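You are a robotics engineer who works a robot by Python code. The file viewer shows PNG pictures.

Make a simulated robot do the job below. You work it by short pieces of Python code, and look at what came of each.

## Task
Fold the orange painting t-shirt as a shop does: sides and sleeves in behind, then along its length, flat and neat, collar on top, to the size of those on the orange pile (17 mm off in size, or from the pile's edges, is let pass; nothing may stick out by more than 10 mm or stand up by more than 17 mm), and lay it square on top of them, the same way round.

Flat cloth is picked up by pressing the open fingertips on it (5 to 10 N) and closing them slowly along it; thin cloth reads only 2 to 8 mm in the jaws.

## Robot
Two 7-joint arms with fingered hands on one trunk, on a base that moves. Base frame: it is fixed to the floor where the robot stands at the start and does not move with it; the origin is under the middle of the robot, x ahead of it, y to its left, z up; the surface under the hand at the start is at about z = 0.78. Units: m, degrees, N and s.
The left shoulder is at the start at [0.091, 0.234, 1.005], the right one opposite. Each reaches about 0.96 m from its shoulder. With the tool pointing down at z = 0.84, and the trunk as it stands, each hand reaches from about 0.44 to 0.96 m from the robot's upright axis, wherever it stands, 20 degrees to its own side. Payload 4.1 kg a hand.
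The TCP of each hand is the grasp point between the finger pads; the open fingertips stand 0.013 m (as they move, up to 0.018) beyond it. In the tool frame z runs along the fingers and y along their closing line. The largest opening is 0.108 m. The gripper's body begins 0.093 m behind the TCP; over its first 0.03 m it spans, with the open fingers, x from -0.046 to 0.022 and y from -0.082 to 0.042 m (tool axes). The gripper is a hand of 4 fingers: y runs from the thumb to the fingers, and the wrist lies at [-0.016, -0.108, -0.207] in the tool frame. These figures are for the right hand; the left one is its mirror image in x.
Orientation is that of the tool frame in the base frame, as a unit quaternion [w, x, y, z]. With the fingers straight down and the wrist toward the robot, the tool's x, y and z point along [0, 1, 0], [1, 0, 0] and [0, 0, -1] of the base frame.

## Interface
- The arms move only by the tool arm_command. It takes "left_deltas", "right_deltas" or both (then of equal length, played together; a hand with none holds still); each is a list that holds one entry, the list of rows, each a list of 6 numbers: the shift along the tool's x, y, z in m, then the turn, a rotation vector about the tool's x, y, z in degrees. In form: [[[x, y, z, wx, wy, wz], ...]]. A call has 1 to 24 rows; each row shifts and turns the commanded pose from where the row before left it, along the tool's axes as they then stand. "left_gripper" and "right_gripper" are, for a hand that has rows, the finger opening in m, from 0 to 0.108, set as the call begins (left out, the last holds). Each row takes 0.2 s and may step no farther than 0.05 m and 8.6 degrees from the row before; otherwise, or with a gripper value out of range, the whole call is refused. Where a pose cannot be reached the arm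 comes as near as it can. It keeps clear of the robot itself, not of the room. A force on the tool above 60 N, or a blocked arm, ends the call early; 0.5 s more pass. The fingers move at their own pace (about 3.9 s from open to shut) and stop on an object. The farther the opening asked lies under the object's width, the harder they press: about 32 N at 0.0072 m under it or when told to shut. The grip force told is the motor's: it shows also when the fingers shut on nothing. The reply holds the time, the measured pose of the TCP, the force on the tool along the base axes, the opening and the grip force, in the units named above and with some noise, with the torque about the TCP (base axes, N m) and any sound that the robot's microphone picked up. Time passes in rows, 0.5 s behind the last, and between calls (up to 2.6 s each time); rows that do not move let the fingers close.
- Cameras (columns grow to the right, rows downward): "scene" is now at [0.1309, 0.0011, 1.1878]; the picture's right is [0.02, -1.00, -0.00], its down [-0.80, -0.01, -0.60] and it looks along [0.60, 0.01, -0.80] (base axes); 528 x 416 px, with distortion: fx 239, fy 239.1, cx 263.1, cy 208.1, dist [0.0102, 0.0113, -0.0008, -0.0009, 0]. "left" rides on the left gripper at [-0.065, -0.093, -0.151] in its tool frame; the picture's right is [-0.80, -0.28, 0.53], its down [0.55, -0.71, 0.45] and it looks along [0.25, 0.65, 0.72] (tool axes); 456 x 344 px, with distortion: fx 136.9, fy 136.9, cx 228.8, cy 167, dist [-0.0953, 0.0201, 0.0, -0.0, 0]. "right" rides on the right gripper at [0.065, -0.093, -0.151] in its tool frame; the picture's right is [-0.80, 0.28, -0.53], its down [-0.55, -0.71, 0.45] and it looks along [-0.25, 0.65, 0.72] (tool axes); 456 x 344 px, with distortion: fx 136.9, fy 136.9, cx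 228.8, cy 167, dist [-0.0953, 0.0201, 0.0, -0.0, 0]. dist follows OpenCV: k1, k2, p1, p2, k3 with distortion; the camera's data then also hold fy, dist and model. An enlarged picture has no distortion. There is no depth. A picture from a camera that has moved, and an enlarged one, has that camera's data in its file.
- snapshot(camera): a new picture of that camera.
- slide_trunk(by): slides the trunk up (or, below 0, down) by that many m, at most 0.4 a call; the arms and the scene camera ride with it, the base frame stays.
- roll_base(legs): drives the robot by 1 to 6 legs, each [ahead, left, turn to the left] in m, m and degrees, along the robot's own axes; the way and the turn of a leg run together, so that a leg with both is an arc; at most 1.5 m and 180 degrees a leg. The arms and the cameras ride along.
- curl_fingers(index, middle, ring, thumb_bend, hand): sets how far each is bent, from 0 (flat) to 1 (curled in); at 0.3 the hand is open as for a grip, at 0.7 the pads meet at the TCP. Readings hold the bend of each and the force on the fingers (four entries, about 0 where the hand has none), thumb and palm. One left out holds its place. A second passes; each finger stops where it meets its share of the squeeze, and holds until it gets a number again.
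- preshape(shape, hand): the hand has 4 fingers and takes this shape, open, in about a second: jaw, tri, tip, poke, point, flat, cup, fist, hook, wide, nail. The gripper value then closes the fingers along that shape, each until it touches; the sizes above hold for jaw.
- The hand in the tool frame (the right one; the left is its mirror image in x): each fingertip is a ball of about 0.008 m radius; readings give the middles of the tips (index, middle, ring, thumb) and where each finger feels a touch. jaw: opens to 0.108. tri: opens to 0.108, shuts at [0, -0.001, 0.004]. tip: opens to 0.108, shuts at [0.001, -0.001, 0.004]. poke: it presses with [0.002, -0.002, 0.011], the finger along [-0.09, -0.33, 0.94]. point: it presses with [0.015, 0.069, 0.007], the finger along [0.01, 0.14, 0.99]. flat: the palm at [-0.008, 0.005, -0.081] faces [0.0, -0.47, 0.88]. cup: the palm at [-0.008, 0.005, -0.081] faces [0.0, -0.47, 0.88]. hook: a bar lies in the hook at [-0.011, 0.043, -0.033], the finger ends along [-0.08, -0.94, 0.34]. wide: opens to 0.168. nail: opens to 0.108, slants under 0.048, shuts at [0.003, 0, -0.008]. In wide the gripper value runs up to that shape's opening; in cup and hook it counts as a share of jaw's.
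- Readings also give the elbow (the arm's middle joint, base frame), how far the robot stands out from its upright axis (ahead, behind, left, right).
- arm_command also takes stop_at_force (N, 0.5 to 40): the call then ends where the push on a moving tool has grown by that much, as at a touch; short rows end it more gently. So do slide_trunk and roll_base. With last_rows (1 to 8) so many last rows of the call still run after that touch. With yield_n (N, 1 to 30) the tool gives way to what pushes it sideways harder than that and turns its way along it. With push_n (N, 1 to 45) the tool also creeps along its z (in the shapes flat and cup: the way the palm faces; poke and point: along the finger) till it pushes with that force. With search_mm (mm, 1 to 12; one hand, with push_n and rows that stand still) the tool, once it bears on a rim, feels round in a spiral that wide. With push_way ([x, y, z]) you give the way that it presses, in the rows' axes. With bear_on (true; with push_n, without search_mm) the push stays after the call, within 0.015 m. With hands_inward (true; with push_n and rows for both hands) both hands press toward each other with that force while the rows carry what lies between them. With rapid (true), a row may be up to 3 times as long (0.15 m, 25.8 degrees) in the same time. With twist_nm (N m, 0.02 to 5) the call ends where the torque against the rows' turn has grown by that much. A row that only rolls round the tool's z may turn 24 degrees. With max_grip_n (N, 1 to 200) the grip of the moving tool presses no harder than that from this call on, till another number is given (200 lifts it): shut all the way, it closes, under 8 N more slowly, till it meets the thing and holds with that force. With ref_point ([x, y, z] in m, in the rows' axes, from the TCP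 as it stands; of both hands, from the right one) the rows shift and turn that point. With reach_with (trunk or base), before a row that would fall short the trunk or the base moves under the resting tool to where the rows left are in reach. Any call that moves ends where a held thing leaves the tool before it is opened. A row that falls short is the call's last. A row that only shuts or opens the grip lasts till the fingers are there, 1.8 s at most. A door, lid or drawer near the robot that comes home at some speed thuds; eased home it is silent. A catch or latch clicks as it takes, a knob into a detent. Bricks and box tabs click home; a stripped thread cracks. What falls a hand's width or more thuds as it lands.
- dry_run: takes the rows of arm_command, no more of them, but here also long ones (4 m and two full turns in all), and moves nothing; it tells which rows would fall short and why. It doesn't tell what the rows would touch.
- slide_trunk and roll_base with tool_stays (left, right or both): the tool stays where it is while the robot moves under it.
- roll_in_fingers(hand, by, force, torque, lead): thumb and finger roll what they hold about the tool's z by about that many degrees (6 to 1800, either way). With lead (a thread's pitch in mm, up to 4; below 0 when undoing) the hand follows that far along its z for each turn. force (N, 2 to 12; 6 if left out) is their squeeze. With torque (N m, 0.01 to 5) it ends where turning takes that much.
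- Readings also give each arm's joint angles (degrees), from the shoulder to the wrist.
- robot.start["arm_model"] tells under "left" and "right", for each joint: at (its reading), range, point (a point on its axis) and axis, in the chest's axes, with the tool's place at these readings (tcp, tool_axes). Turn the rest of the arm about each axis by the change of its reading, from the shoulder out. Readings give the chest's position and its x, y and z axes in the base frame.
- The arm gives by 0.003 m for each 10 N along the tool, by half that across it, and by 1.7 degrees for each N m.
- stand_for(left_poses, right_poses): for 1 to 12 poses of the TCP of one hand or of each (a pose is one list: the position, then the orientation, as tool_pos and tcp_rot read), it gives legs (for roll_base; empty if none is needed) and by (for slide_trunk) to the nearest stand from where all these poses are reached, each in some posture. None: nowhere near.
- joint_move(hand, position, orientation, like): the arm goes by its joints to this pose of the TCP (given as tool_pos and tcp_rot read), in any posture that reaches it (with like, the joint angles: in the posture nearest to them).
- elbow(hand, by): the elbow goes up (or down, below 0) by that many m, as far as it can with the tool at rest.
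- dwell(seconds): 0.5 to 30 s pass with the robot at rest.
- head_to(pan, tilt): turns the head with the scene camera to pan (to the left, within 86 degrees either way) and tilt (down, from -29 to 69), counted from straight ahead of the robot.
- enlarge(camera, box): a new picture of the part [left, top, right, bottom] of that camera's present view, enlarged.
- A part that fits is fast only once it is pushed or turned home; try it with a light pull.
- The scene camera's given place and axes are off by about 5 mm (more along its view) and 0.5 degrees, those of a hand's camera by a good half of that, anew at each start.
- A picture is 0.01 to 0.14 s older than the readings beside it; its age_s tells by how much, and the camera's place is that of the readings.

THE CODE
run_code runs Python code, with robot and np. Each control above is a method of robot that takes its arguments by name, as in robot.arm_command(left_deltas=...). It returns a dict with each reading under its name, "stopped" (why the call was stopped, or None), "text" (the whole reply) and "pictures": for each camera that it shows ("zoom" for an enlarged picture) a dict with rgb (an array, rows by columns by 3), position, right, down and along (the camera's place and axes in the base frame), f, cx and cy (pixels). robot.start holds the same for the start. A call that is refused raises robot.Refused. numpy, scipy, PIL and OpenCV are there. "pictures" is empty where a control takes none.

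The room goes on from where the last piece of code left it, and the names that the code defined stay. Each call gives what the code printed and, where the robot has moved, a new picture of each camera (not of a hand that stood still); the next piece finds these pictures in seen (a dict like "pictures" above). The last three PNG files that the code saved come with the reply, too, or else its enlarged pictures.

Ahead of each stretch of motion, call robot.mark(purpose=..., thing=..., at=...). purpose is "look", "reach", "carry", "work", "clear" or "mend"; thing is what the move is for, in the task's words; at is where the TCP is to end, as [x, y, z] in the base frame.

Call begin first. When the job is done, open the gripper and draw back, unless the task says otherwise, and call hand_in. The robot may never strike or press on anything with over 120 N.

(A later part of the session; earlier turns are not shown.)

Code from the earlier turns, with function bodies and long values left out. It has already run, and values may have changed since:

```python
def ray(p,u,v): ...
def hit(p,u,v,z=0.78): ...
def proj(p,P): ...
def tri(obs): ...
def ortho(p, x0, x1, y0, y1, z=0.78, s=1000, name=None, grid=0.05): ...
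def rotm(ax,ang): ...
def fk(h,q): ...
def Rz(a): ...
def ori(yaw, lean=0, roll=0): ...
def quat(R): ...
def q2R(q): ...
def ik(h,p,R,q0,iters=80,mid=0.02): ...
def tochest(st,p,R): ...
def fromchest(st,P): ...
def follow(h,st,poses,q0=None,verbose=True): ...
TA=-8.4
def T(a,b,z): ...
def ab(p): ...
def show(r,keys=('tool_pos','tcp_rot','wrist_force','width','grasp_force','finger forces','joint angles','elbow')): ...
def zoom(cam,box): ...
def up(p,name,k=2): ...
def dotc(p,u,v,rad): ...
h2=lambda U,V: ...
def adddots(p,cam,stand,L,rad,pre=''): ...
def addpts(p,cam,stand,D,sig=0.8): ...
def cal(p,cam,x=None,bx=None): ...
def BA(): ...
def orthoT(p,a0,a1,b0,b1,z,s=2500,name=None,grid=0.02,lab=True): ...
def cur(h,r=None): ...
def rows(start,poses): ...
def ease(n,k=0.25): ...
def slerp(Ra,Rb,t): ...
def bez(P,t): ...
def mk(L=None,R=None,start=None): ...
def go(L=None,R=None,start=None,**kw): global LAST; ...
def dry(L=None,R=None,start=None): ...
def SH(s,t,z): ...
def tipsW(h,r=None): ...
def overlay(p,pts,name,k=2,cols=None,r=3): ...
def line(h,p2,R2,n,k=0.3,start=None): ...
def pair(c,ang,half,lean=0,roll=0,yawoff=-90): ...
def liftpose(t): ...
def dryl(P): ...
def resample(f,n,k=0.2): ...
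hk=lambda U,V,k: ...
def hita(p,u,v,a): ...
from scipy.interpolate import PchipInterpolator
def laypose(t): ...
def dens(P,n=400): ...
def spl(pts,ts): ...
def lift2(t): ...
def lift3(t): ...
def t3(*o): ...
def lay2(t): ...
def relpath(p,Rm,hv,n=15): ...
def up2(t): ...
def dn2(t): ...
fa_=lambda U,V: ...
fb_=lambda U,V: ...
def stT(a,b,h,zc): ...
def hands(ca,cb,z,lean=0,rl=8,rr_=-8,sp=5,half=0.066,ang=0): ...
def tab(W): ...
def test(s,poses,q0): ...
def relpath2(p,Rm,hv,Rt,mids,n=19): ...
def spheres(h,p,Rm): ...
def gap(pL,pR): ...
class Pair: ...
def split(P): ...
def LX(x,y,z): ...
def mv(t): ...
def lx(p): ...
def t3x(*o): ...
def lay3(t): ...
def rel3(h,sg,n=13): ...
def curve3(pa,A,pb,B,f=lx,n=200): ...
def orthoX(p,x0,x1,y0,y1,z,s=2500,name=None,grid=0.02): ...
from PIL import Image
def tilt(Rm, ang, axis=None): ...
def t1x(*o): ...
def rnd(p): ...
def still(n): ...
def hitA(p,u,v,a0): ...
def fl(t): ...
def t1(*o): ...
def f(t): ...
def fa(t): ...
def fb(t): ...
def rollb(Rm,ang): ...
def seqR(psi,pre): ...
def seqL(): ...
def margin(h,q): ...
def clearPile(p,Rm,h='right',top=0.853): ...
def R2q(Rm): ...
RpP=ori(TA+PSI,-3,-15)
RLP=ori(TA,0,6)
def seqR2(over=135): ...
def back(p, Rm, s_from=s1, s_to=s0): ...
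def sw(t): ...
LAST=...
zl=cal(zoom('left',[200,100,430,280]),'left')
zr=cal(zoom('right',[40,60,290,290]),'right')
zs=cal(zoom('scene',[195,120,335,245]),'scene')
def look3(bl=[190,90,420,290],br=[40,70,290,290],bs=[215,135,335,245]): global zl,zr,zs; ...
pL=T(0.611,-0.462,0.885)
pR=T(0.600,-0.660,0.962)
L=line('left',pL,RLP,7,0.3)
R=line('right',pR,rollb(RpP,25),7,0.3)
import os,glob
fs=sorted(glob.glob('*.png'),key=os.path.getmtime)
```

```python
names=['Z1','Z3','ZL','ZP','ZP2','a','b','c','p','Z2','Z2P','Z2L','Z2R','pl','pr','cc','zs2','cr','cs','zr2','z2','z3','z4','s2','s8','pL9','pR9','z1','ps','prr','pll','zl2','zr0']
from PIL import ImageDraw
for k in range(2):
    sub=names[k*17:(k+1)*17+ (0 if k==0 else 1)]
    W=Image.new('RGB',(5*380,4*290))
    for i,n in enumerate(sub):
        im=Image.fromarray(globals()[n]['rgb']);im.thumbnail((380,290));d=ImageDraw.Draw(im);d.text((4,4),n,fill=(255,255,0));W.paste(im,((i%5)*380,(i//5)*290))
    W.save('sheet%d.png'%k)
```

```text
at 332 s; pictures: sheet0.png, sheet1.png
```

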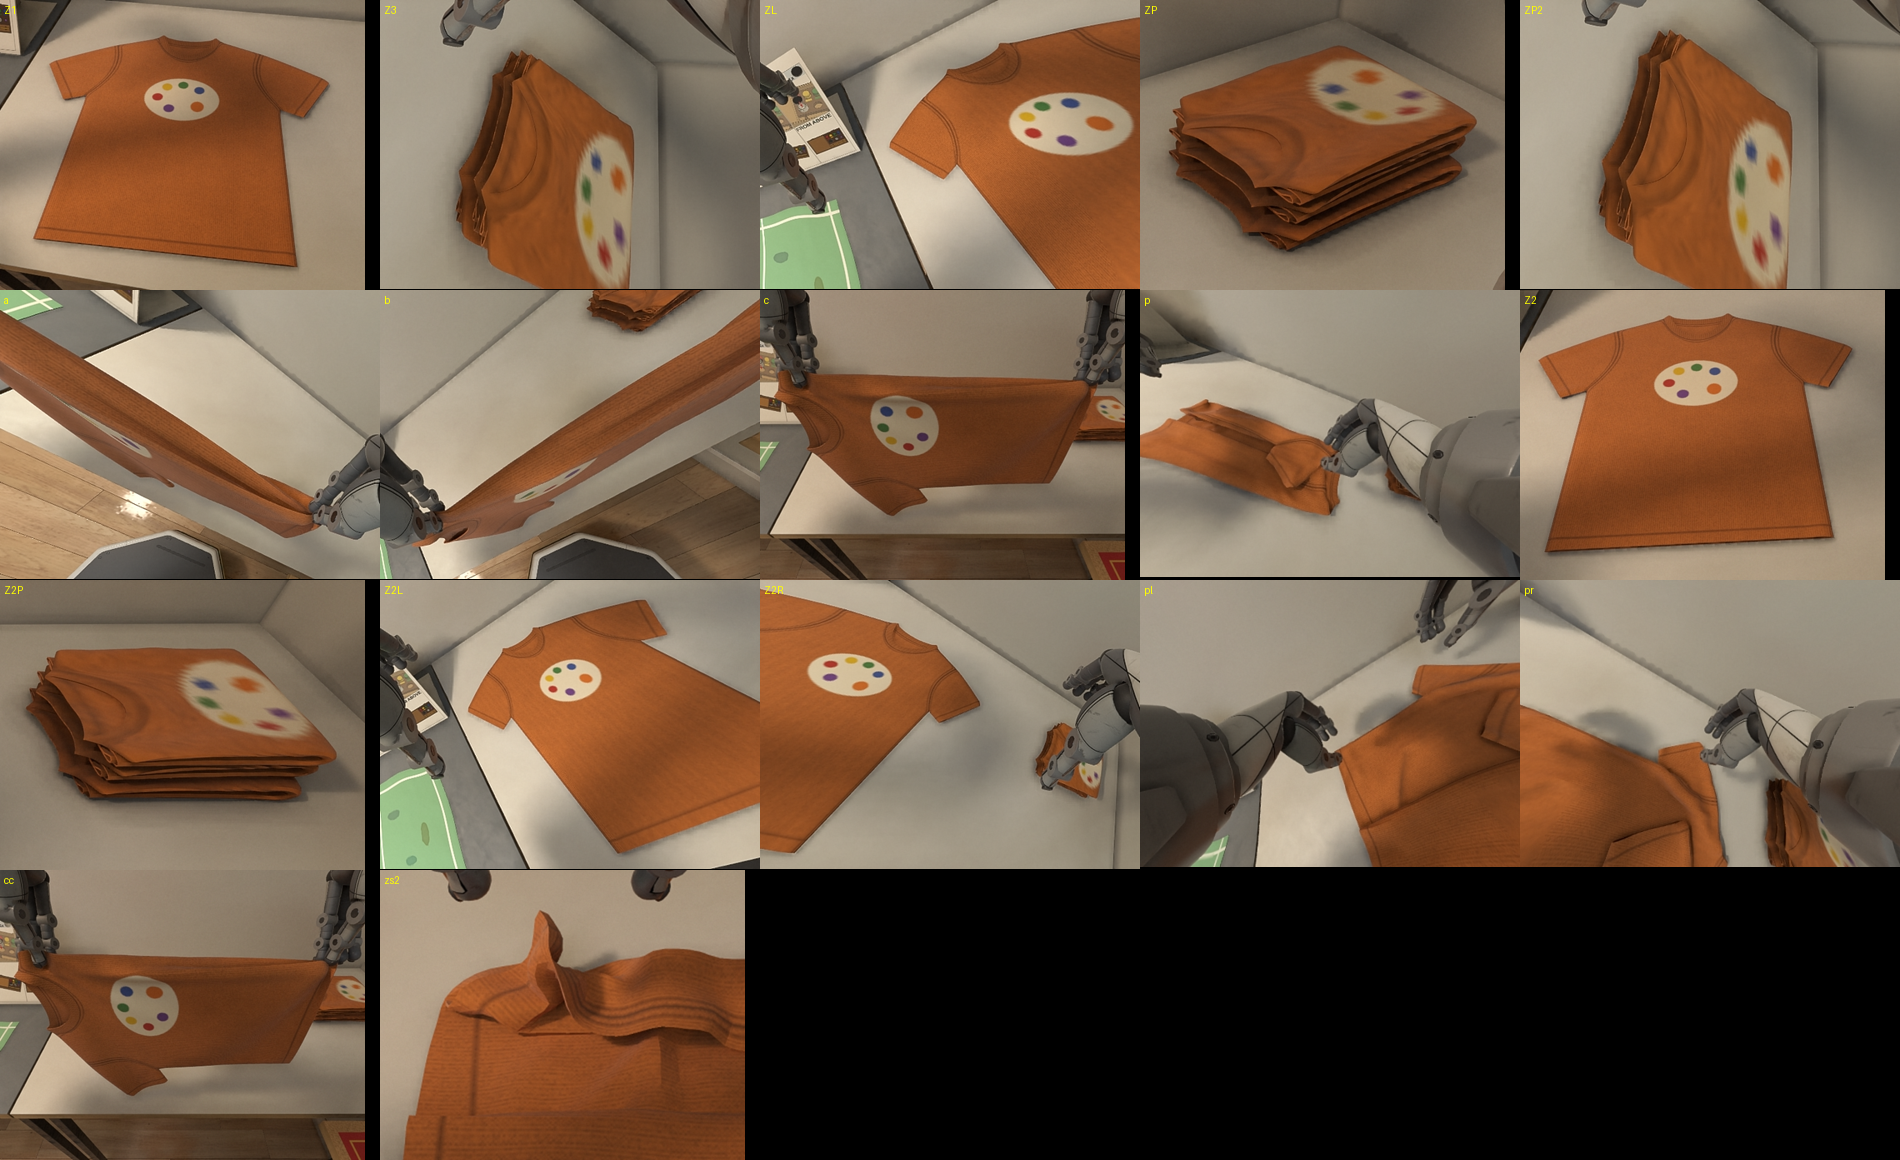

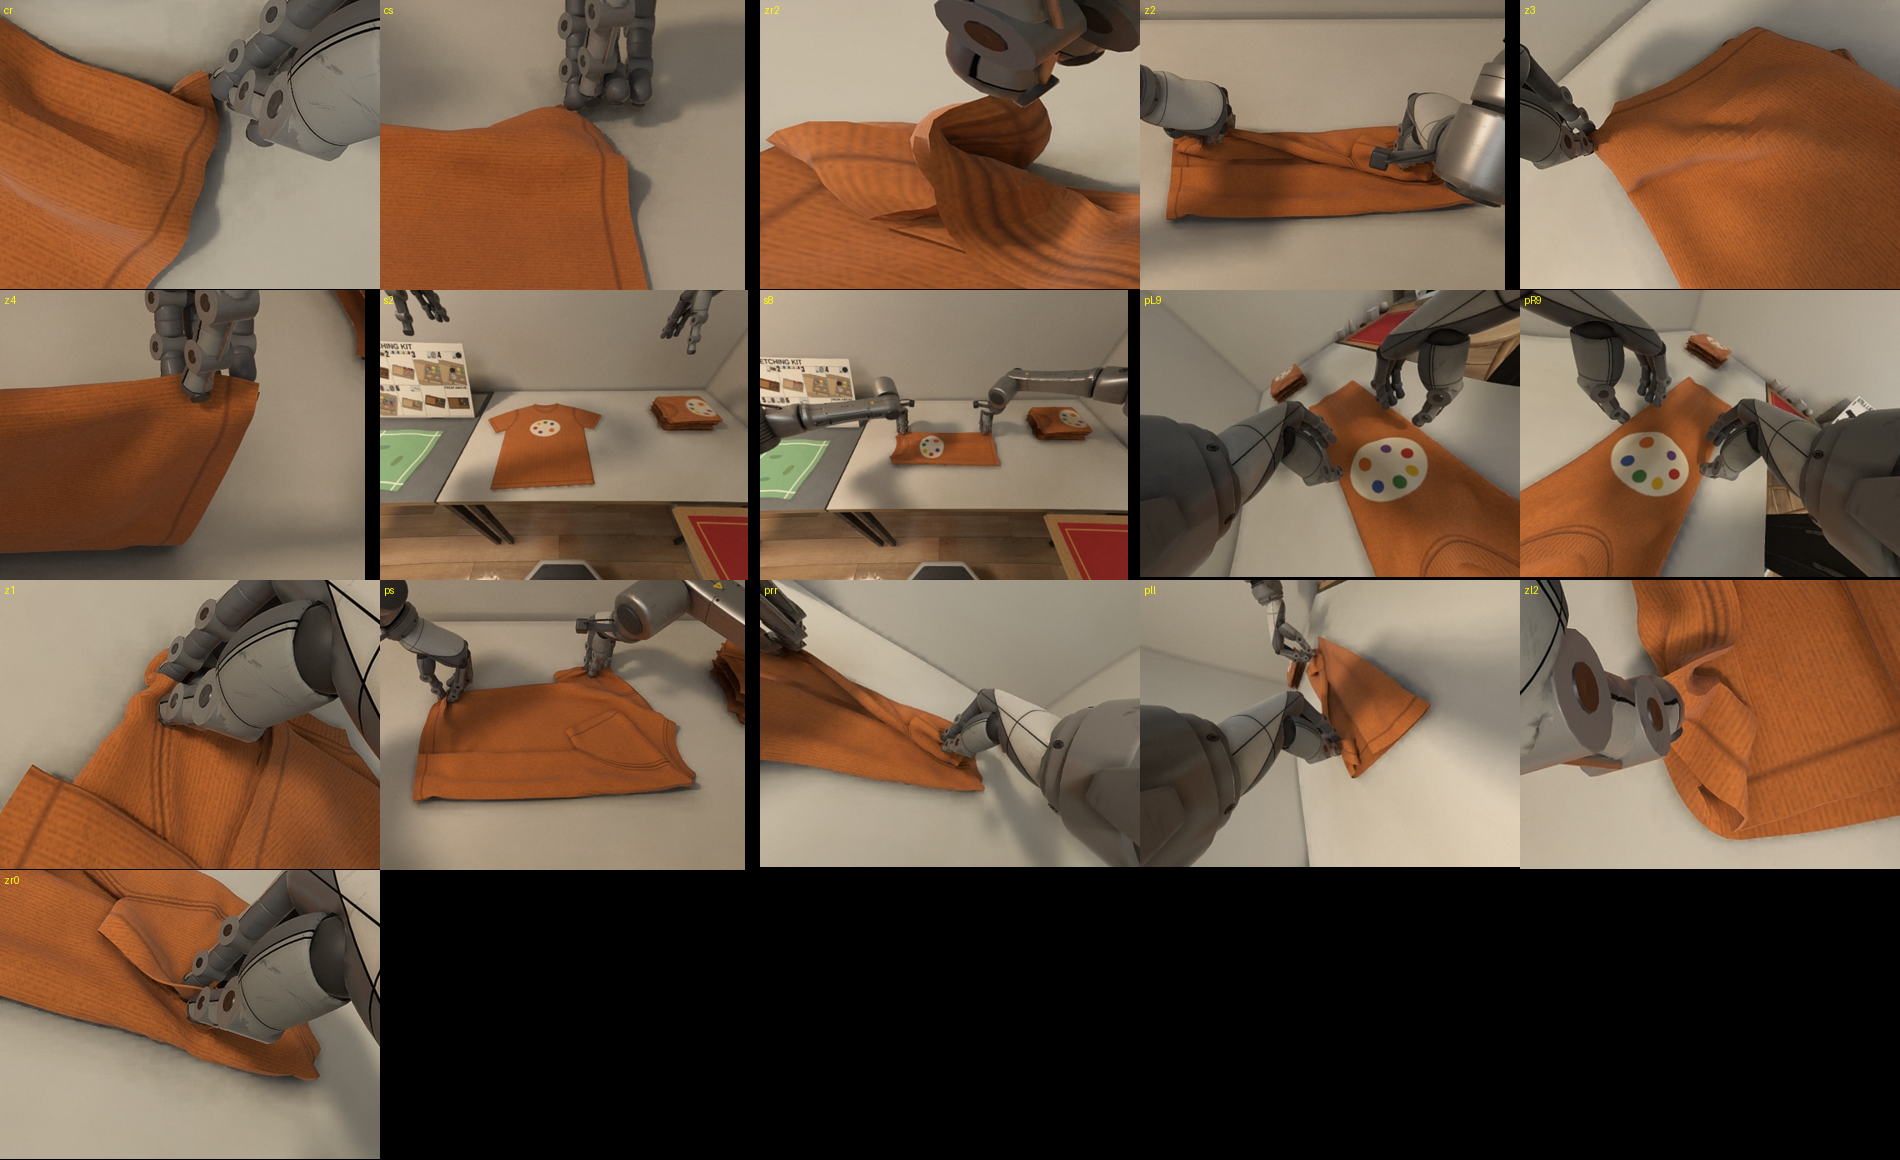

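```python
def segd(p1,q1,p2,q2,n=12):
    A=p1+np.linspace(0,1,n)[:,None]*(q1-p1);B=p2+np.linspace(0,1,n)[:,None]*(q2-p2)
    return np.linalg.norm(A[:,None]-B[None],axis=2).min()
def armgap(WL,WR,pL,pR):
    g=[segd(WL[3],WL[5],WR[3],WR[5])-0.11]
    for W,h,P in((WL,'right',pR),(WR,'left',pL)):
        g+= [segd(W[3],W[5],c,c,12)-0.05-r_ for c,r_ in spheres(h,*P)]
    return min(g)
def plan(psL,psR,preL,preR,leL,leR,totL,totR,bG=-0.30,half=0.06):
    gL=rollb(ori(TA+psL,0,0),-preL);gR=rollb(ori(TA+psR,0,0),-preR)
    hL=tilt(gL,-leL);hR=tilt(gR,leR)
    way=[(bG,0.80,0),(bG-0.05,0.90,0.1),(-0.55,0.96,0.25),(-0.70,1.02,0.45),(-0.63,1.0,0.65),(-0.54,0.96,0.85),(-0.47,0.885,1),(-0.38,0.89,1)]
    return gL,gR,[((T(0.601+half,b_,z_),rollb(hL,f*totL)),(T(0.601-half,b_,z_),rollb(hR,f*totR))) for b_,z_,f in way]
qLn=np.array(LAST['left_joint angles']);qRn=np.array(LAST['right_joint angles'])
bx=LAST['robot x, y, heading'];sN=(bx[0],bx[1],bx[2],1.21)
def ev(P,s=sN,v=True):
    oL=follow('left',s,[p[0] for p in P],qLn,verbose=False);oR=follow('right',s,[p[1] for p in P],qRn,verbose=False)
    res=[]
    for p,l,r_ in zip(P,oL,oR):
        wall=min(0.83-ab(c)[0]-rr for c,rr in spheres('left',*p[0])+[(l[2][3],0.065)])
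        row=(l[1],r_[1],margin('left',l[0]),margin('right',r_[0]),gap(*p),armgap(l[2],r_[2],*p),min(clearPile(*p[0],h='left',top=0.85)[:2]+clearPile(*p[0],h='left',top=0.85)[4:]),min(clearPile(*p[1],top=0.85)[:2]+clearPile(*p[1],top=0.85)[4:]),wall)
        res.append(row)
        if v: print(ab(p[0][0]).round(2),'err %.3f %.3f m %.0f %.0f gap %.3f arm %.3f clr %.3f %.3f wall %.3f'%row,np.round(l[0]),np.round(r_[0]),tab(l[2][3]),tab(r_[2][3]))
    return np.array(res)
gL,gR,P=plan(0,0,25,15,25,15,115,110);ev(P)
print('grasp gap',gap((T(0.665,-0.3,0.8),tilt(gL,-25)),(T(0.535,-0.3,0.8),gR)),gap((T(0.665,-0.3,0.8),gL),(T(0.535,-0.3,0.8),gR)))
```

```text
[ 0.66 -0.3   0.8 ] err 0.000 0.000 m 26 40 gap 0.059 arm 0.116 clr 0.060 0.052 wall 0.099 [ 72.  36. -90.  82.  72. -89.  88.] [ 34.  20. -64. 104.  13. -49.  51.] [ 0.6  -0.05  1.15] [ 0.08 -0.52  0.92]
[ 0.66 -0.35  0.9 ] err 0.000 0.000 m 29 29 gap 0.059 arm 0.116 clr 0.130 0.116 wall 0.099 [ 80.  42. -86.  90.  77. -86.  91.] [ 47.  27. -64. 115.  19. -64.  53.] [ 0.61 -0.04  1.21] [ 0.12 -0.58  0.99]
[ 0.66 -0.55  0.96] err 0.000 0.000 m 36 33 gap 0.059 arm 0.117 clr 0.179 0.170 wall 0.099 [ 83.  19. -71.  55.  71. -79.  80.] [ 55.  45. -60. 111.  31. -57.  35.] [ 0.54 -0.18  1.19] [ 0.07 -0.66  1.09]
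[ 0.66 -0.7   1.02] err 0.024 0.000 m 23 42 gap 0.059 arm 0.112 clr 0.223 0.220 wall 0.099 [ 93.   4. -81.  25.  90. -52.  71.] [ 59.  51. -59. 102.  30. -54.  17.] [ 0.46 -0.26  1.22] [ 0.05 -0.68  1.13]
[ 0.66 -0.63  1.  ] err 0.000 0.000 m 45 36 gap 0.059 arm 0.117 clr 0.171 0.177 wall 0.099 [ 63.  22. -51.  72.  43. -45.  93.] [ 52.  39. -60. 108.   0. -71.  12.] [ 0.55 -0.11  1.08] [ 0.08 -0.64  1.05]
[ 0.66 -0.54  0.96] err 0.000 0.000 m 44 40 gap 0.059 arm 0.117 clr 0.089 0.105 wall 0.099 [ 37.  21. -32.  87.  35. -27.  80.] [ 35.  17. -55. 100. -36. -72. -10.] [ 0.49 -0.01  0.94] [ 0.09 -0.51  0.92]
[ 0.66 -0.47  0.88] err 0.000 0.000 m 53 30 gap 0.059 arm 0.117 clr 0.022 0.015 wall 0.099 [ 31.  30. -46.  82.  55.  11.  68.] [ 25.   7. -59.  82. -66. -65.  -5.] [0.49 0.06 0.93] [ 0.08 -0.43  0.87]
[ 0.66 -0.38  0.89] err 0.000 0.000 m 51 21 gap 0.059 arm 0.117 clr 0.027 0.020 wall 0.099 [ 23.  41. -45.  93.  57.  13.  69.] [ 23.  -2. -62.  80. -71. -70.  -7.] [0.49 0.15 0.95] [ 0.1  -0.36  0.86]
grasp gap 0.06564165571965094 0.006444494254968285
at 332 s; pictures: none, as the robot has not moved
```

```python
def wayR1(bR):
    return [((T(0.61,-0.43,0.99),RLP),(T(0.60,-0.66,1.0),rollb(RpP,20))),
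            ((T(0.61,-0.12,0.97),RLP),(T(0.60,-0.36,0.98),rollb(RpP,20))),
            ((T(0.61,bR+0.33,0.88),RLP),(T(0.60,bR+0.06,0.85),rollb(RpP,10))),
            ((T(0.61,bR+0.365,0.85),RLP),(T(0.60,bR+0.08,0.81),RpP)),
            ((T(0.61,bR+0.293,0.80),RLP),(T(0.60,bR,0.805),RpP))]
for bR in(-0.27,-0.30):
    ev(wayR1(bR));print()
```

```text
[ 0.61 -0.43  0.99] err 0.000 0.000 m 19 54 gap 0.076 arm 0.133 clr 0.207 0.221 wall 0.164 [ 82.  39. -82. 108.  53. -96. 125.] [ 71.  39. -56.  77.  72. -61.   2.] [ 0.6  -0.06  1.22] [ 0.15 -0.64  1.17]
[ 0.61 -0.12  0.97] err 0.059 0.000 m 2 41 gap 0.086 arm 0.142 clr 0.256 0.204 wall 0.175 [ 43.  80. -59. 142.  38. -95. 118.] [ 77.  27. -74. 103.  50. -67.  50.] [0.56 0.26 1.18] [ 0.22 -0.59  1.17]
[0.61 0.06 0.88] err 0.009 0.000 m 2 33 gap 0.145 arm 0.200 clr 0.166 0.136 wall 0.175 [ -2. 106. -51. 142.   5. -56. 129.] [ 64.  10. -79.  94.  33. -62.  60.] [0.46 0.37 1.29] [ 0.24 -0.5   1.05]
[0.61 0.09 0.85] err 0.000 0.000 m 7 31 gap 0.189 arm 0.249 clr 0.136 0.089 wall 0.175 [ -8. 107. -54. 137.  -5. -50. 136.] [ 55.   8. -75.  90.  33. -53.  56.] [0.46 0.37 1.3 ] [ 0.22 -0.48  1.  ]
[0.61 0.02 0.8 ] err 0.000 0.000 m 9 38 gap 0.193 arm 0.255 clr 0.086 0.078 wall 0.175 [-12.  75. -35. 135.   5. -70. 105.] [ 54.  15. -71.  90.  39. -50.  47.] [0.42 0.38 1.09] [ 0.19 -0.52  1.  ]

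[ 0.61 -0.43  0.99] err 0.000 0.000 m 19 54 gap 0.076 arm 0.133 clr 0.207 0.221 wall 0.164 [ 82.  39. -82. 108.  53. -96. 125.] [ 71.  39. -56.  77.  72. -61.   2.] [ 0.6  -0.06  1.22] [ 0.15 -0.64  1.17]
[ 0.61 -0.12  0.97] err 0.059 0.000 m 2 41 gap 0.086 arm 0.142 clr 0.256 0.204 wall 0.175 [ 43.  80. -59. 142.  38. -95. 118.] [ 77.  27. -74. 103.  50. -67.  50.] [0.56 0.26 1.18] [ 0.22 -0.59  1.17]
[0.61 0.03 0.88] err 0.024 0.000 m 2 36 gap 0.145 arm 0.200 clr 0.166 0.136 wall 0.175 [ -4.  97. -41. 142.  12. -66. 120.] [ 63.  13. -77.  95.  35. -60.  57.] [0.46 0.37 1.24] [ 0.23 -0.51  1.05]
[0.61 0.06 0.85] err 0.000 0.000 m 4 34 gap 0.189 arm 0.249 clr 0.136 0.089 wall 0.175 [-21.  95. -31. 140.   6. -60. 119.] [ 55.  11. -74.  90.  35. -52.  53.] [0.44 0.39 1.22] [ 0.21 -0.5   1.  ]
[ 0.61 -0.01  0.8 ] err 0.000 0.000 m 9 40 gap 0.193 arm 0.255 clr 0.086 0.052 wall 0.175 [ -9.  65. -32. 135.   6. -78.  97.] [ 54.  17. -70.  90.  42. -49.  43.] [0.41 0.36 1.04] [ 0.18 -0.53  1.  ]
at 332 s; pictures: none, as the robot has not moved
```

```python
def legto(s_to,s_from=None):
    b_=LAST['robot x, y, heading'] if s_from is None else s_from
    th=np.radians(s_to[2]-b_[2]);d=Rz(-b_[2])[:2,:2]@np.array([s_to[0]-b_[0],s_to[1]-b_[1]])
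    if abs(th)<1e-4: return [float(d[0]),float(d[1]),0.0]
    V=np.array([[np.sin(th),-(1-np.cos(th))],[1-np.cos(th),np.sin(th)]])/th
    return [float(v) for v in np.r_[np.linalg.solve(V,d),np.degrees(th)]]
for st_ in[(-0.11,-0.01,-5,1.21),(-0.08,0.0,-12,1.21),(-0.07,0.02,-18,1.21)]:
    s=stT(*st_);W=wayR1(-0.27)
    e=[back(*W[0][i],sN,s) for i in(0,1)]
    print(st_,'after ride',ab(e[0][0]).round(3),ab(e[1][0]).round(3),np.round(legto(s),3))
    ev([tuple(e)]+W[2:],s)
```

```text
(-0.11, -0.01, -5, 1.21) after ride [ 0.576 -0.003  0.99 ] [ 0.689 -0.204  1.   ] [-0.149  0.012 31.8  ]
[ 0.58 -0.    0.99] err 0.000 0.000 m 19 54 gap 0.076 arm 0.133 clr 0.276 0.283 wall 0.218 [ 82.  39. -82. 108.  53. -96. 125.] [ 71.  39. -56.  77.  72. -61.   2.] [0.38 0.3  1.22] [ 0.3  -0.43  1.17]
[0.61 0.06 0.88] err 0.000 0.000 m 42 48 gap 0.145 arm 0.202 clr 0.166 0.136 wall 0.175 [ 57.  44. -67. 102.  34. -71.  82.] [ 49.  41. -58.  96.  36. -60.  53.] [0.32 0.39 1.09] [ 0.22 -0.47  1.04]
[0.61 0.09 0.85] err 0.000 0.000 m 43 52 gap 0.189 arm 0.251 clr 0.136 0.089 wall 0.175 [ 48.  44. -60. 101.  30. -70.  75.] [ 43.  38. -53.  92.  38. -51.  51.] [0.29 0.4  1.05] [ 0.2  -0.46  1.  ]
[0.61 0.02 0.8 ] err 0.000 0.000 m 44 54 gap 0.193 arm 0.253 clr 0.086 0.078 wall 0.175 [ 45.  30. -58.  91.  21. -71.  73.] [ 40.  44. -50.  90.  46. -46.  42.] [0.29 0.33 0.99] [ 0.18 -0.5   1.02]
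(-0.08, 0.0, -12, 1.21) after ride [ 0.602 -0.077  0.99 ] [ 0.69 -0.29  1.  ] [-0.125  0.025 24.8  ]
[ 0.6  -0.08  0.99] err 0.000 0.000 m 19 54 gap 0.076 arm 0.133 clr 0.276 0.241 wall 0.190 [ 82.  39. -82. 108.  53. -96. 125.] [ 71.  39. -56.  77.  72. -61.   2.] [0.44 0.25 1.22] [ 0.27 -0.46  1.17]
[0.61 0.06 0.88] err 0.000 0.000 m 30 48 gap 0.145 arm 0.201 clr 0.166 0.136 wall 0.175 [ 50.  54. -65. 114.  31. -75.  89.] [ 51.  36. -61.  96.  36. -60.  52.] [0.36 0.41 1.09] [ 0.22 -0.47  1.04]
[0.61 0.09 0.85] err 0.000 0.000 m 32 52 gap 0.189 arm 0.250 clr 0.136 0.089 wall 0.175 [ 40.  53. -57. 112.  27. -73.  81.] [ 45.  33. -57.  92.  38. -51.  50.] [0.33 0.43 1.05] [ 0.2  -0.45  1.  ]
[0.61 0.02 0.8 ] err 0.000 0.000 m 39 54 gap 0.193 arm 0.254 clr 0.086 0.078 wall 0.175 [ 37.  38. -55. 103.  18. -76.  78.] [ 44.  39. -54.  90.  46. -47.  40.] [0.32 0.35 0.98] [ 0.17 -0.49  1.01]
(-0.07, 0.02, -18, 1.21) after ride [ 0.6   -0.128  0.99 ] [ 0.665 -0.349  1.   ] [-0.126  0.041 18.8  ]
[ 0.6  -0.13  0.99] err 0.000 0.000 m 19 54 gap 0.076 arm 0.133 clr 0.276 0.224 wall 0.191 [ 82.  39. -82. 108.  53. -96. 125.] [ 71.  39. -56.  77.  72. -61.   2.] [0.47 0.22 1.22] [ 0.23 -0.48  1.17]
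[0.61 0.06 0.88] err 0.000 0.000 m 25 51 gap 0.145 arm 0.201 clr 0.166 0.136 wall 0.175 [ 46.  60. -64. 119.  29. -77.  94.] [ 55.  31. -63.  93.  39. -59.  48.] [0.39 0.42 1.1 ] [ 0.2  -0.45  1.04]
[0.61 0.09 0.85] err 0.000 0.000 m 26 51 gap 0.189 arm 0.250 clr 0.136 0.089 wall 0.175 [ 35.  58. -54. 118.  25. -75.  86.] [ 49.  28. -60.  88.  41. -50.  46.] [0.35 0.44 1.05] [ 0.19 -0.43  1.01]
[0.61 0.02 0.8 ] err 0.000 0.000 m 36 57 gap 0.193 arm 0.254 clr 0.086 0.078 wall 0.175 [ 32.  42. -52. 108.  16. -79.  82.] [ 48.  34. -56.  86.  50. -46.  35.] [0.35 0.37 0.98] [ 0.17 -0.47  1.02]
at 332 s; pictures: none, as the robot has not moved
```

```python
S2=stT(-0.09,0.0,-10,1.21)
robot.mark(purpose='mend',thing='orange painting t-shirt, off the pile and back to the table',at=rnd(T(0.69,-0.26,1.0)))
cL,cR=cur('left'),cur('right')
tt=ease(9,0.3)
L=[(bez([cL[0],T(0.61,-0.46,0.95),T(0.61,-0.415,0.985)],t),RLP) for t in tt]
R=[(bez([cR[0],T(0.60,-0.662,0.99),T(0.60,-0.645,1.0)],t),rollb(RpP,25)) for t in tt]
print(min(gap(a,b) for a,b in zip(L,R)))
r=go(L,R)
if r['stopped'] is None:
    r=robot.roll_base(legs=[legto(S2)]);LAST=r;show(r)
print(ab(cur('left')[0]),ab(cur('right')[0]))
look3([190,90,420,290],[40,70,290,290],[195,110,345,245])
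```

```text
0.04500714985156228
t 334.6 stopped None base [0.0121, -0.0764, -45.2] chest [0.0164, -0.0804, 1.2098]
left {'tool_pos': [0.5432, -0.4992, 0.985], 'tcp_rot': [0.035, 0.758, 0.65, -0.04], 'wrist_force': [-0.3, -1.8, 0.9], 'width': 0.0, 'grasp_force': 11.1, 'finger forces': [0.0, 0.0, 0.1, 0.0, 0.0, 0.0], 'joint angles': [79.0, 40.1, -79.0, 110.4, 49.5, -98.4, 124.1], 'elbow': [0.591, -0.134, 1.202]}
right {'tool_pos': [0.4996, -0.7254, 1.0002], 'tcp_rot': [0.055, 0.705, 0.704, -0.064], 'wrist_force': [-3.1, 0.2, 0.6], 'width': 0.0, 'grasp_force': 10.7, 'finger forces': [0.0, 0.1, 0.0, 0.0, 0.0, 0.1], 'joint angles': [72.8, 40.9, -61.7, 82.7, 65.8, -59.8, 9.5], 'elbow': [0.051, -0.66, 1.174]}
  >> left joints allow a turn about the tool's z of: [90.0, -60.0]
  >> right joints allow a turn about the tool's z of: [50.0, -50.0]
left off mm [0.4 0.5 0. ] deg [-0.1 -0.  -0.4]
right off mm [0.3 0.3 0.2] deg [ 0.1  0.1 -0.3]
t 337.2 stopped None base [-0.0893, 0.0159, -18.4] chest [-0.0829, 0.0114, 1.2098]
left {'tool_pos': [0.5764, -0.1252, 0.9848], 'tcp_rot': [0.043, 0.586, 0.808, -0.03], 'wrist_force': [1.0, 2.3, 1.7], 'width': 0.0, 'grasp_force': 10.9, 'finger forces': [0.0, 0.1, 0.0, 0.1, 0.0, 0.0], 'joint angles': [79.0, 40.1, -79.0, 110.4, 49.5, -98.4, 124.0], 'elbow': [0.454, 0.222, 1.202]}
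right {'tool_pos': [0.6392, -0.347, 0.9999], 'tcp_rot': [0.069, 0.524, 0.848, -0.05], 'wrist_force': [-3.6, -0.9, 0.3], 'width': 0.0, 'grasp_force': 11.1, 'finger forces': [0.0, 0.0, 0.1, 0.0, 0.0, 0.0], 'joint angles': [72.8, 40.9, -61.7, 82.7, 65.8, -59.8, 9.5], 'elbow': [0.209, -0.49, 1.174]}
[ 0.5885 -0.0397  0.9848] [ 0.683  -0.2499  0.9999]
at 338 s; pictures: scene, right, left, zl.png, zr.png, zs.png
```

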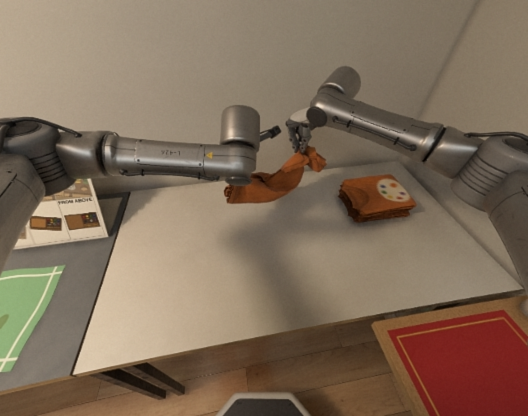

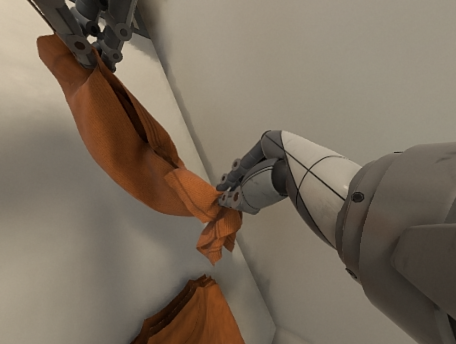

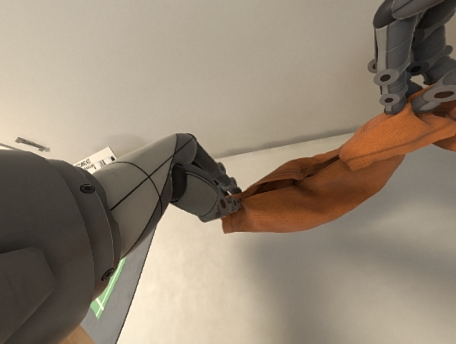

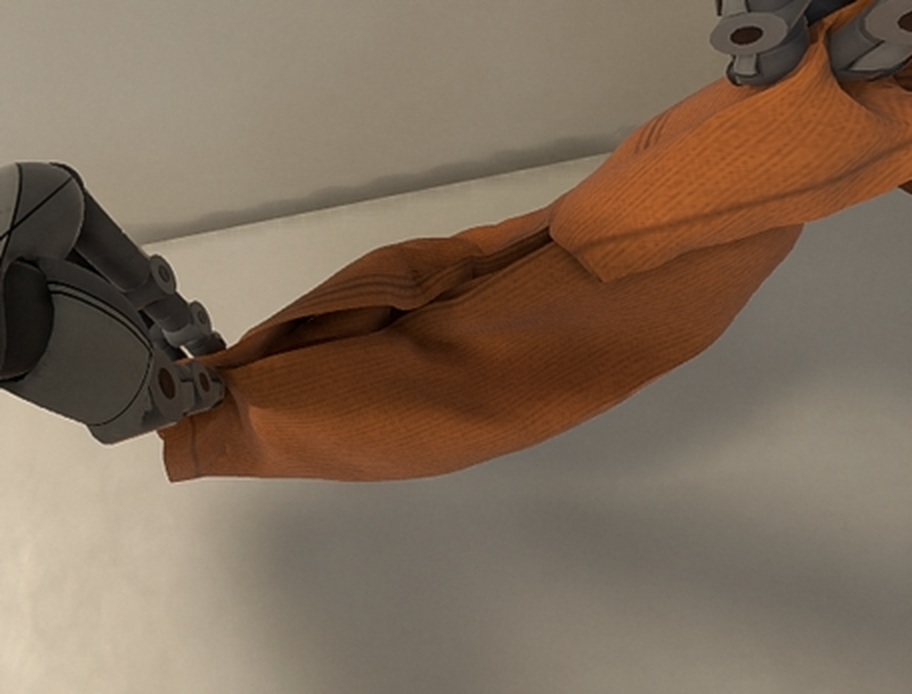

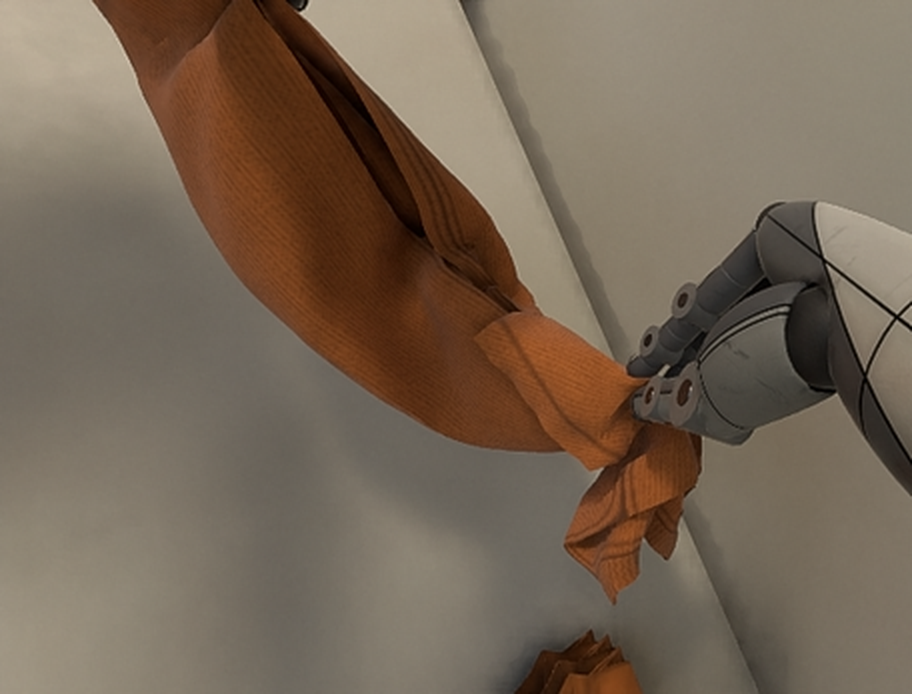

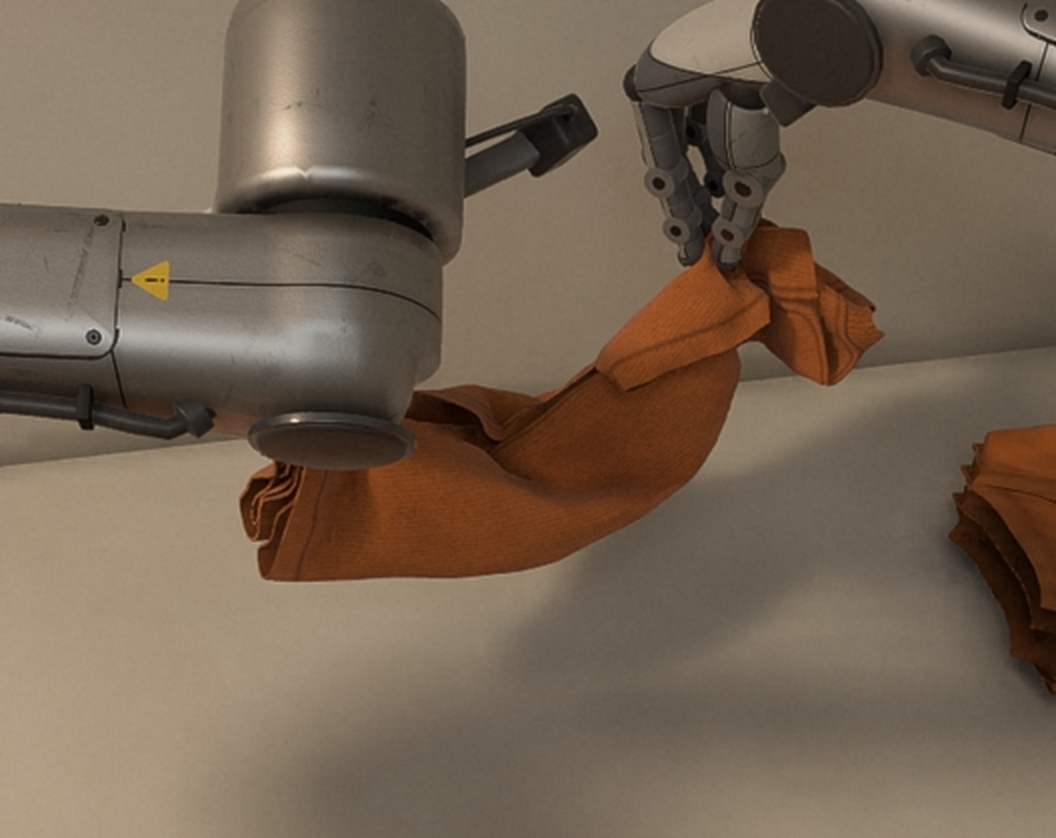

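```python
cL,cR=cur('left'),cur('right')
robot.mark(purpose='mend',thing='orange painting t-shirt, lay the strip flat on the table',at=rnd(T(0.60,-0.21,0.868)))
tt=ease(16,0.22)
PL=spl([cL[0],T(0.605,-0.045,0.95),T(0.61,-0.03,0.90),T(0.61,0.005,0.88),T(0.61,0.045,0.868)],tt)
sL_=np.r_[0,np.cumsum(np.linalg.norm(np.diff([cL[0],T(0.605,-0.045,0.95),T(0.61,-0.03,0.90),T(0.61,0.005,0.88),T(0.61,0.045,0.868)],axis=0),axis=1))];sL_/=sL_[-1]
PR=PchipInterpolator(sL_,np.array([cR[0],T(0.635,-0.262,0.962),T(0.603,-0.25,0.905),T(0.60,-0.23,0.882),T(0.60,-0.21,0.868)]))(tt)
L=[(p,slerp(cL[1],RLP,min(1,t/0.55))) for p,t in zip(PL,tt)]
R=[(p,slerp(cR[1],rollb(RpP,25),min(1,t/0.55))) for p,t in zip(PR,tt)]
print([round(np.linalg.norm(a[0]-b[0]),3) for a,b in zip(L,R)],min(gap(a,b) for a,b in zip(L,R)))
r=go(L,R)
look3([190,90,420,290],[40,70,290,290],[205,150,345,250])
```

```text
[np.float64(0.23), np.float64(0.226), np.float64(0.222), np.float64(0.22), np.float64(0.219), np.float64(0.219), np.float64(0.22), np.float64(0.22), np.float64(0.222), np.float64(0.227), np.float64(0.234), np.float64(0.24), np.float64(0.246), np.float64(0.251), np.float64(0.254), np.float64(0.255)] 0.055424778691331604
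t 342.4 stopped None base [-0.0892, 0.0158, -18.4] chest [-0.0832, 0.0124, 1.2101]
left {'tool_pos': [0.6103, -0.0444, 0.8676], 'tcp_rot': [0.035, 0.756, 0.653, -0.043], 'wrist_force': [-1.6, -0.6, 0.8], 'width': 0.0, 'grasp_force': 10.7, 'finger forces': [0.0, 0.0, 0.0, 0.0, 0.1, 0.0], 'joint angles': [66.0, 53.2, -86.2, 109.3, 33.1, -64.6, 100.4], 'elbow': [0.428, 0.333, 1.156]}
right {'tool_pos': [0.5629, -0.2952, 0.8679], 'tcp_rot': [0.055, 0.704, 0.706, -0.065], 'wrist_force': [-1.1, 0.2, 0.2], 'width': 0.0, 'grasp_force': 11.1, 'finger forces': [0.1, 0.0, 0.1, 0.1, 0.0, 0.0], 'joint angles': [58.0, 36.2, -67.4, 97.2, 31.8, -72.0, 54.1], 'elbow': [0.18, -0.48, 1.071]}
  >> left joints allow a turn about the tool's z of: [60.0, -100.0]
  >> right joints allow a turn about the tool's z of: [80.0, -120.0]
left off mm [ 0.3  0.2 -0.4] deg [-0.3  0.2  0. ]
right off mm [ 0.   0.2 -0.1] deg [ 0.   0.2 -0. ]
at 343 s; pictures: scene, right, left, zl.png, zr.png, zs.png
```

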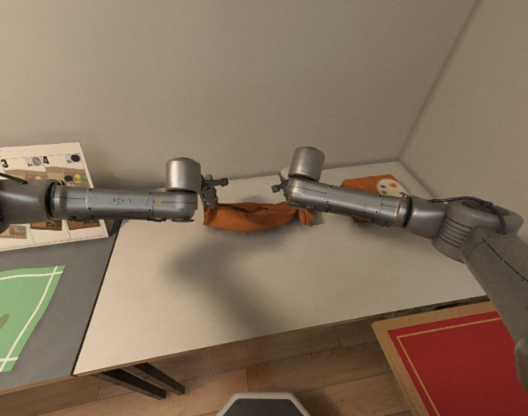

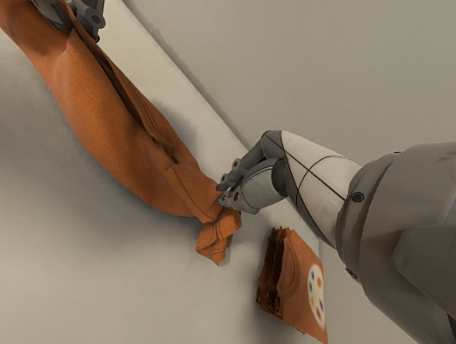

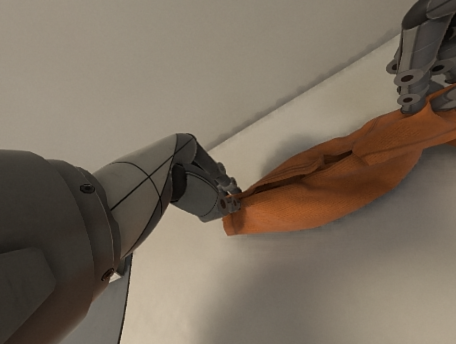

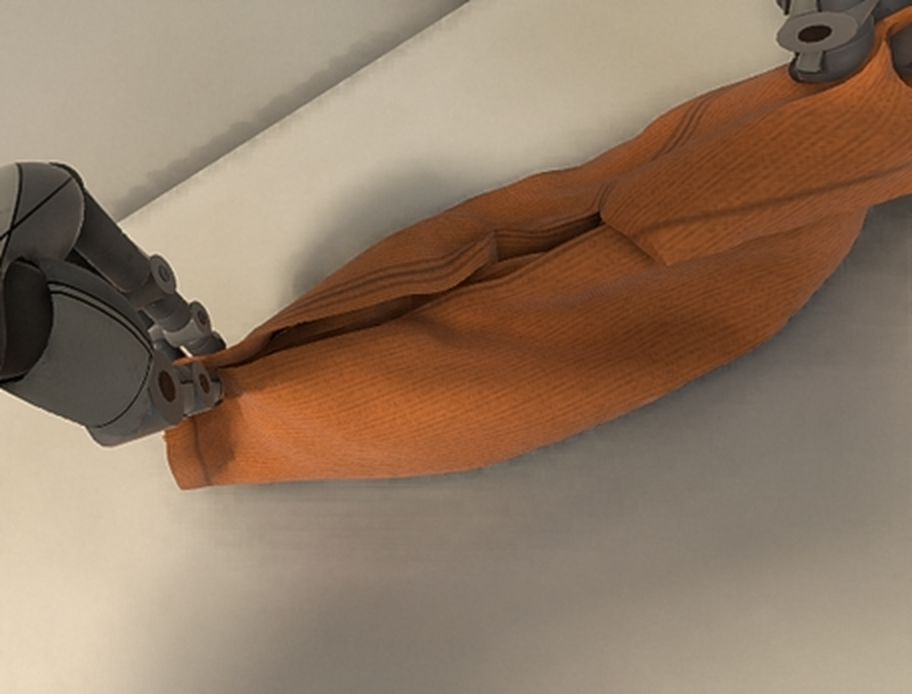

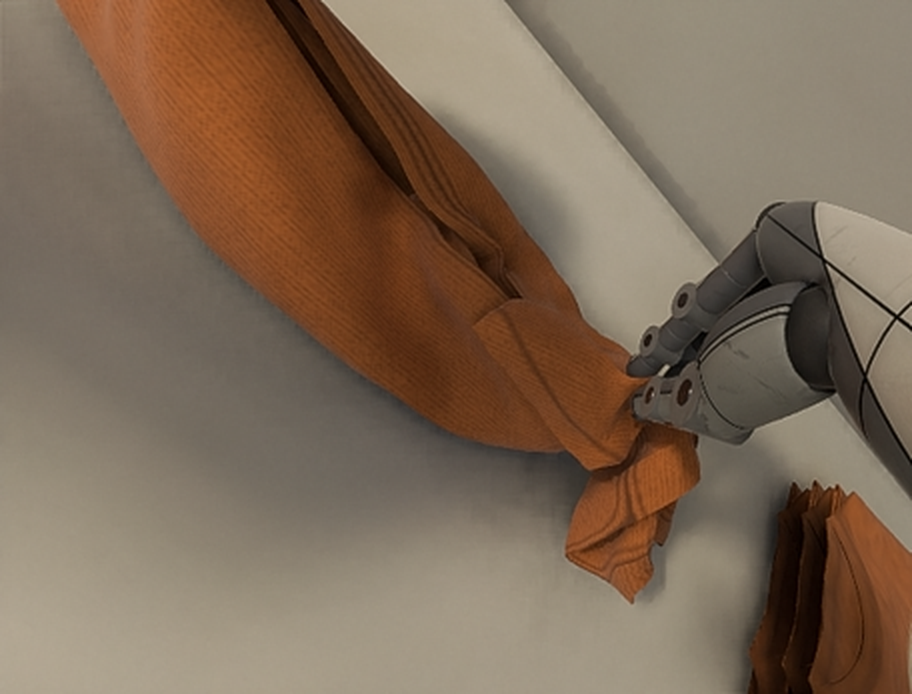

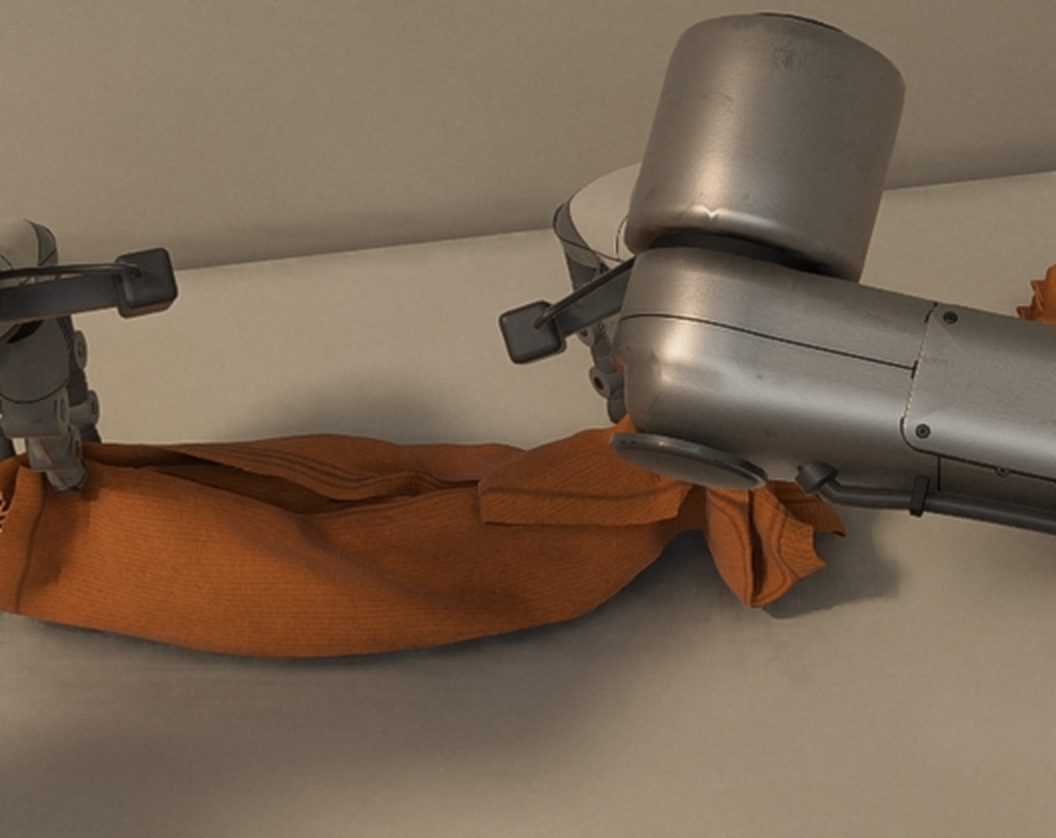

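```python
pL=T(0.61,0.105,0.848);pR=T(0.60,-0.172,0.838)
robot.mark(purpose='mend',thing='orange painting t-shirt, lay the strip flat on the table',at=rnd(pR))
L=line('left',pL,RLP,8,0.25);R=line('right',pR,rollb(RpP,18),8,0.25)
r=go(L,R)
look3([190,110,420,290],[60,90,290,290],[180,165,320,250])
```

```text
t 345.6 stopped None base [-0.0892, 0.0158, -18.4] chest [-0.0834, 0.0128, 1.2103]
left {'tool_pos': [0.6185, 0.0157, 0.8483], 'tcp_rot': [0.032, 0.755, 0.653, -0.039], 'wrist_force': [0.9, -1.9, 1.1], 'width': 0.0, 'grasp_force': 10.9, 'finger forces': [0.0, 0.0, 0.0, 0.0, 0.0, 0.0], 'joint angles': [62.1, 59.6, -86.9, 110.3, 30.2, -59.2, 98.8], 'elbow': [0.409, 0.378, 1.157]}
right {'tool_pos': [0.5675, -0.2575, 0.8385], 'tcp_rot': [0.02, 0.706, 0.708, -0.014], 'wrist_force': [-0.7, -0.7, 1.2], 'width': 0.0, 'grasp_force': 11.5, 'finger forces': [0.0, 0.0, 0.0, 0.0, 0.0, 0.0], 'joint angles': [54.5, 32.8, -66.2, 94.6, 29.9, -66.4, 56.6], 'elbow': [0.177, -0.463, 1.042]}
  >> left joints allow a turn about the tool's z of: [360.0, -100.0]
  >> right joints allow a turn about the tool's z of: [130.0, -110.0]
left off mm [-0.3  0.9  0.3] deg [0.2 0.1 0.1]
right off mm [-0.9  0.3  0.5] deg [ 0.1 -0.1  0. ]
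at 346 s; pictures: scene, right, left, zl.png, zr.png, zs.png
```

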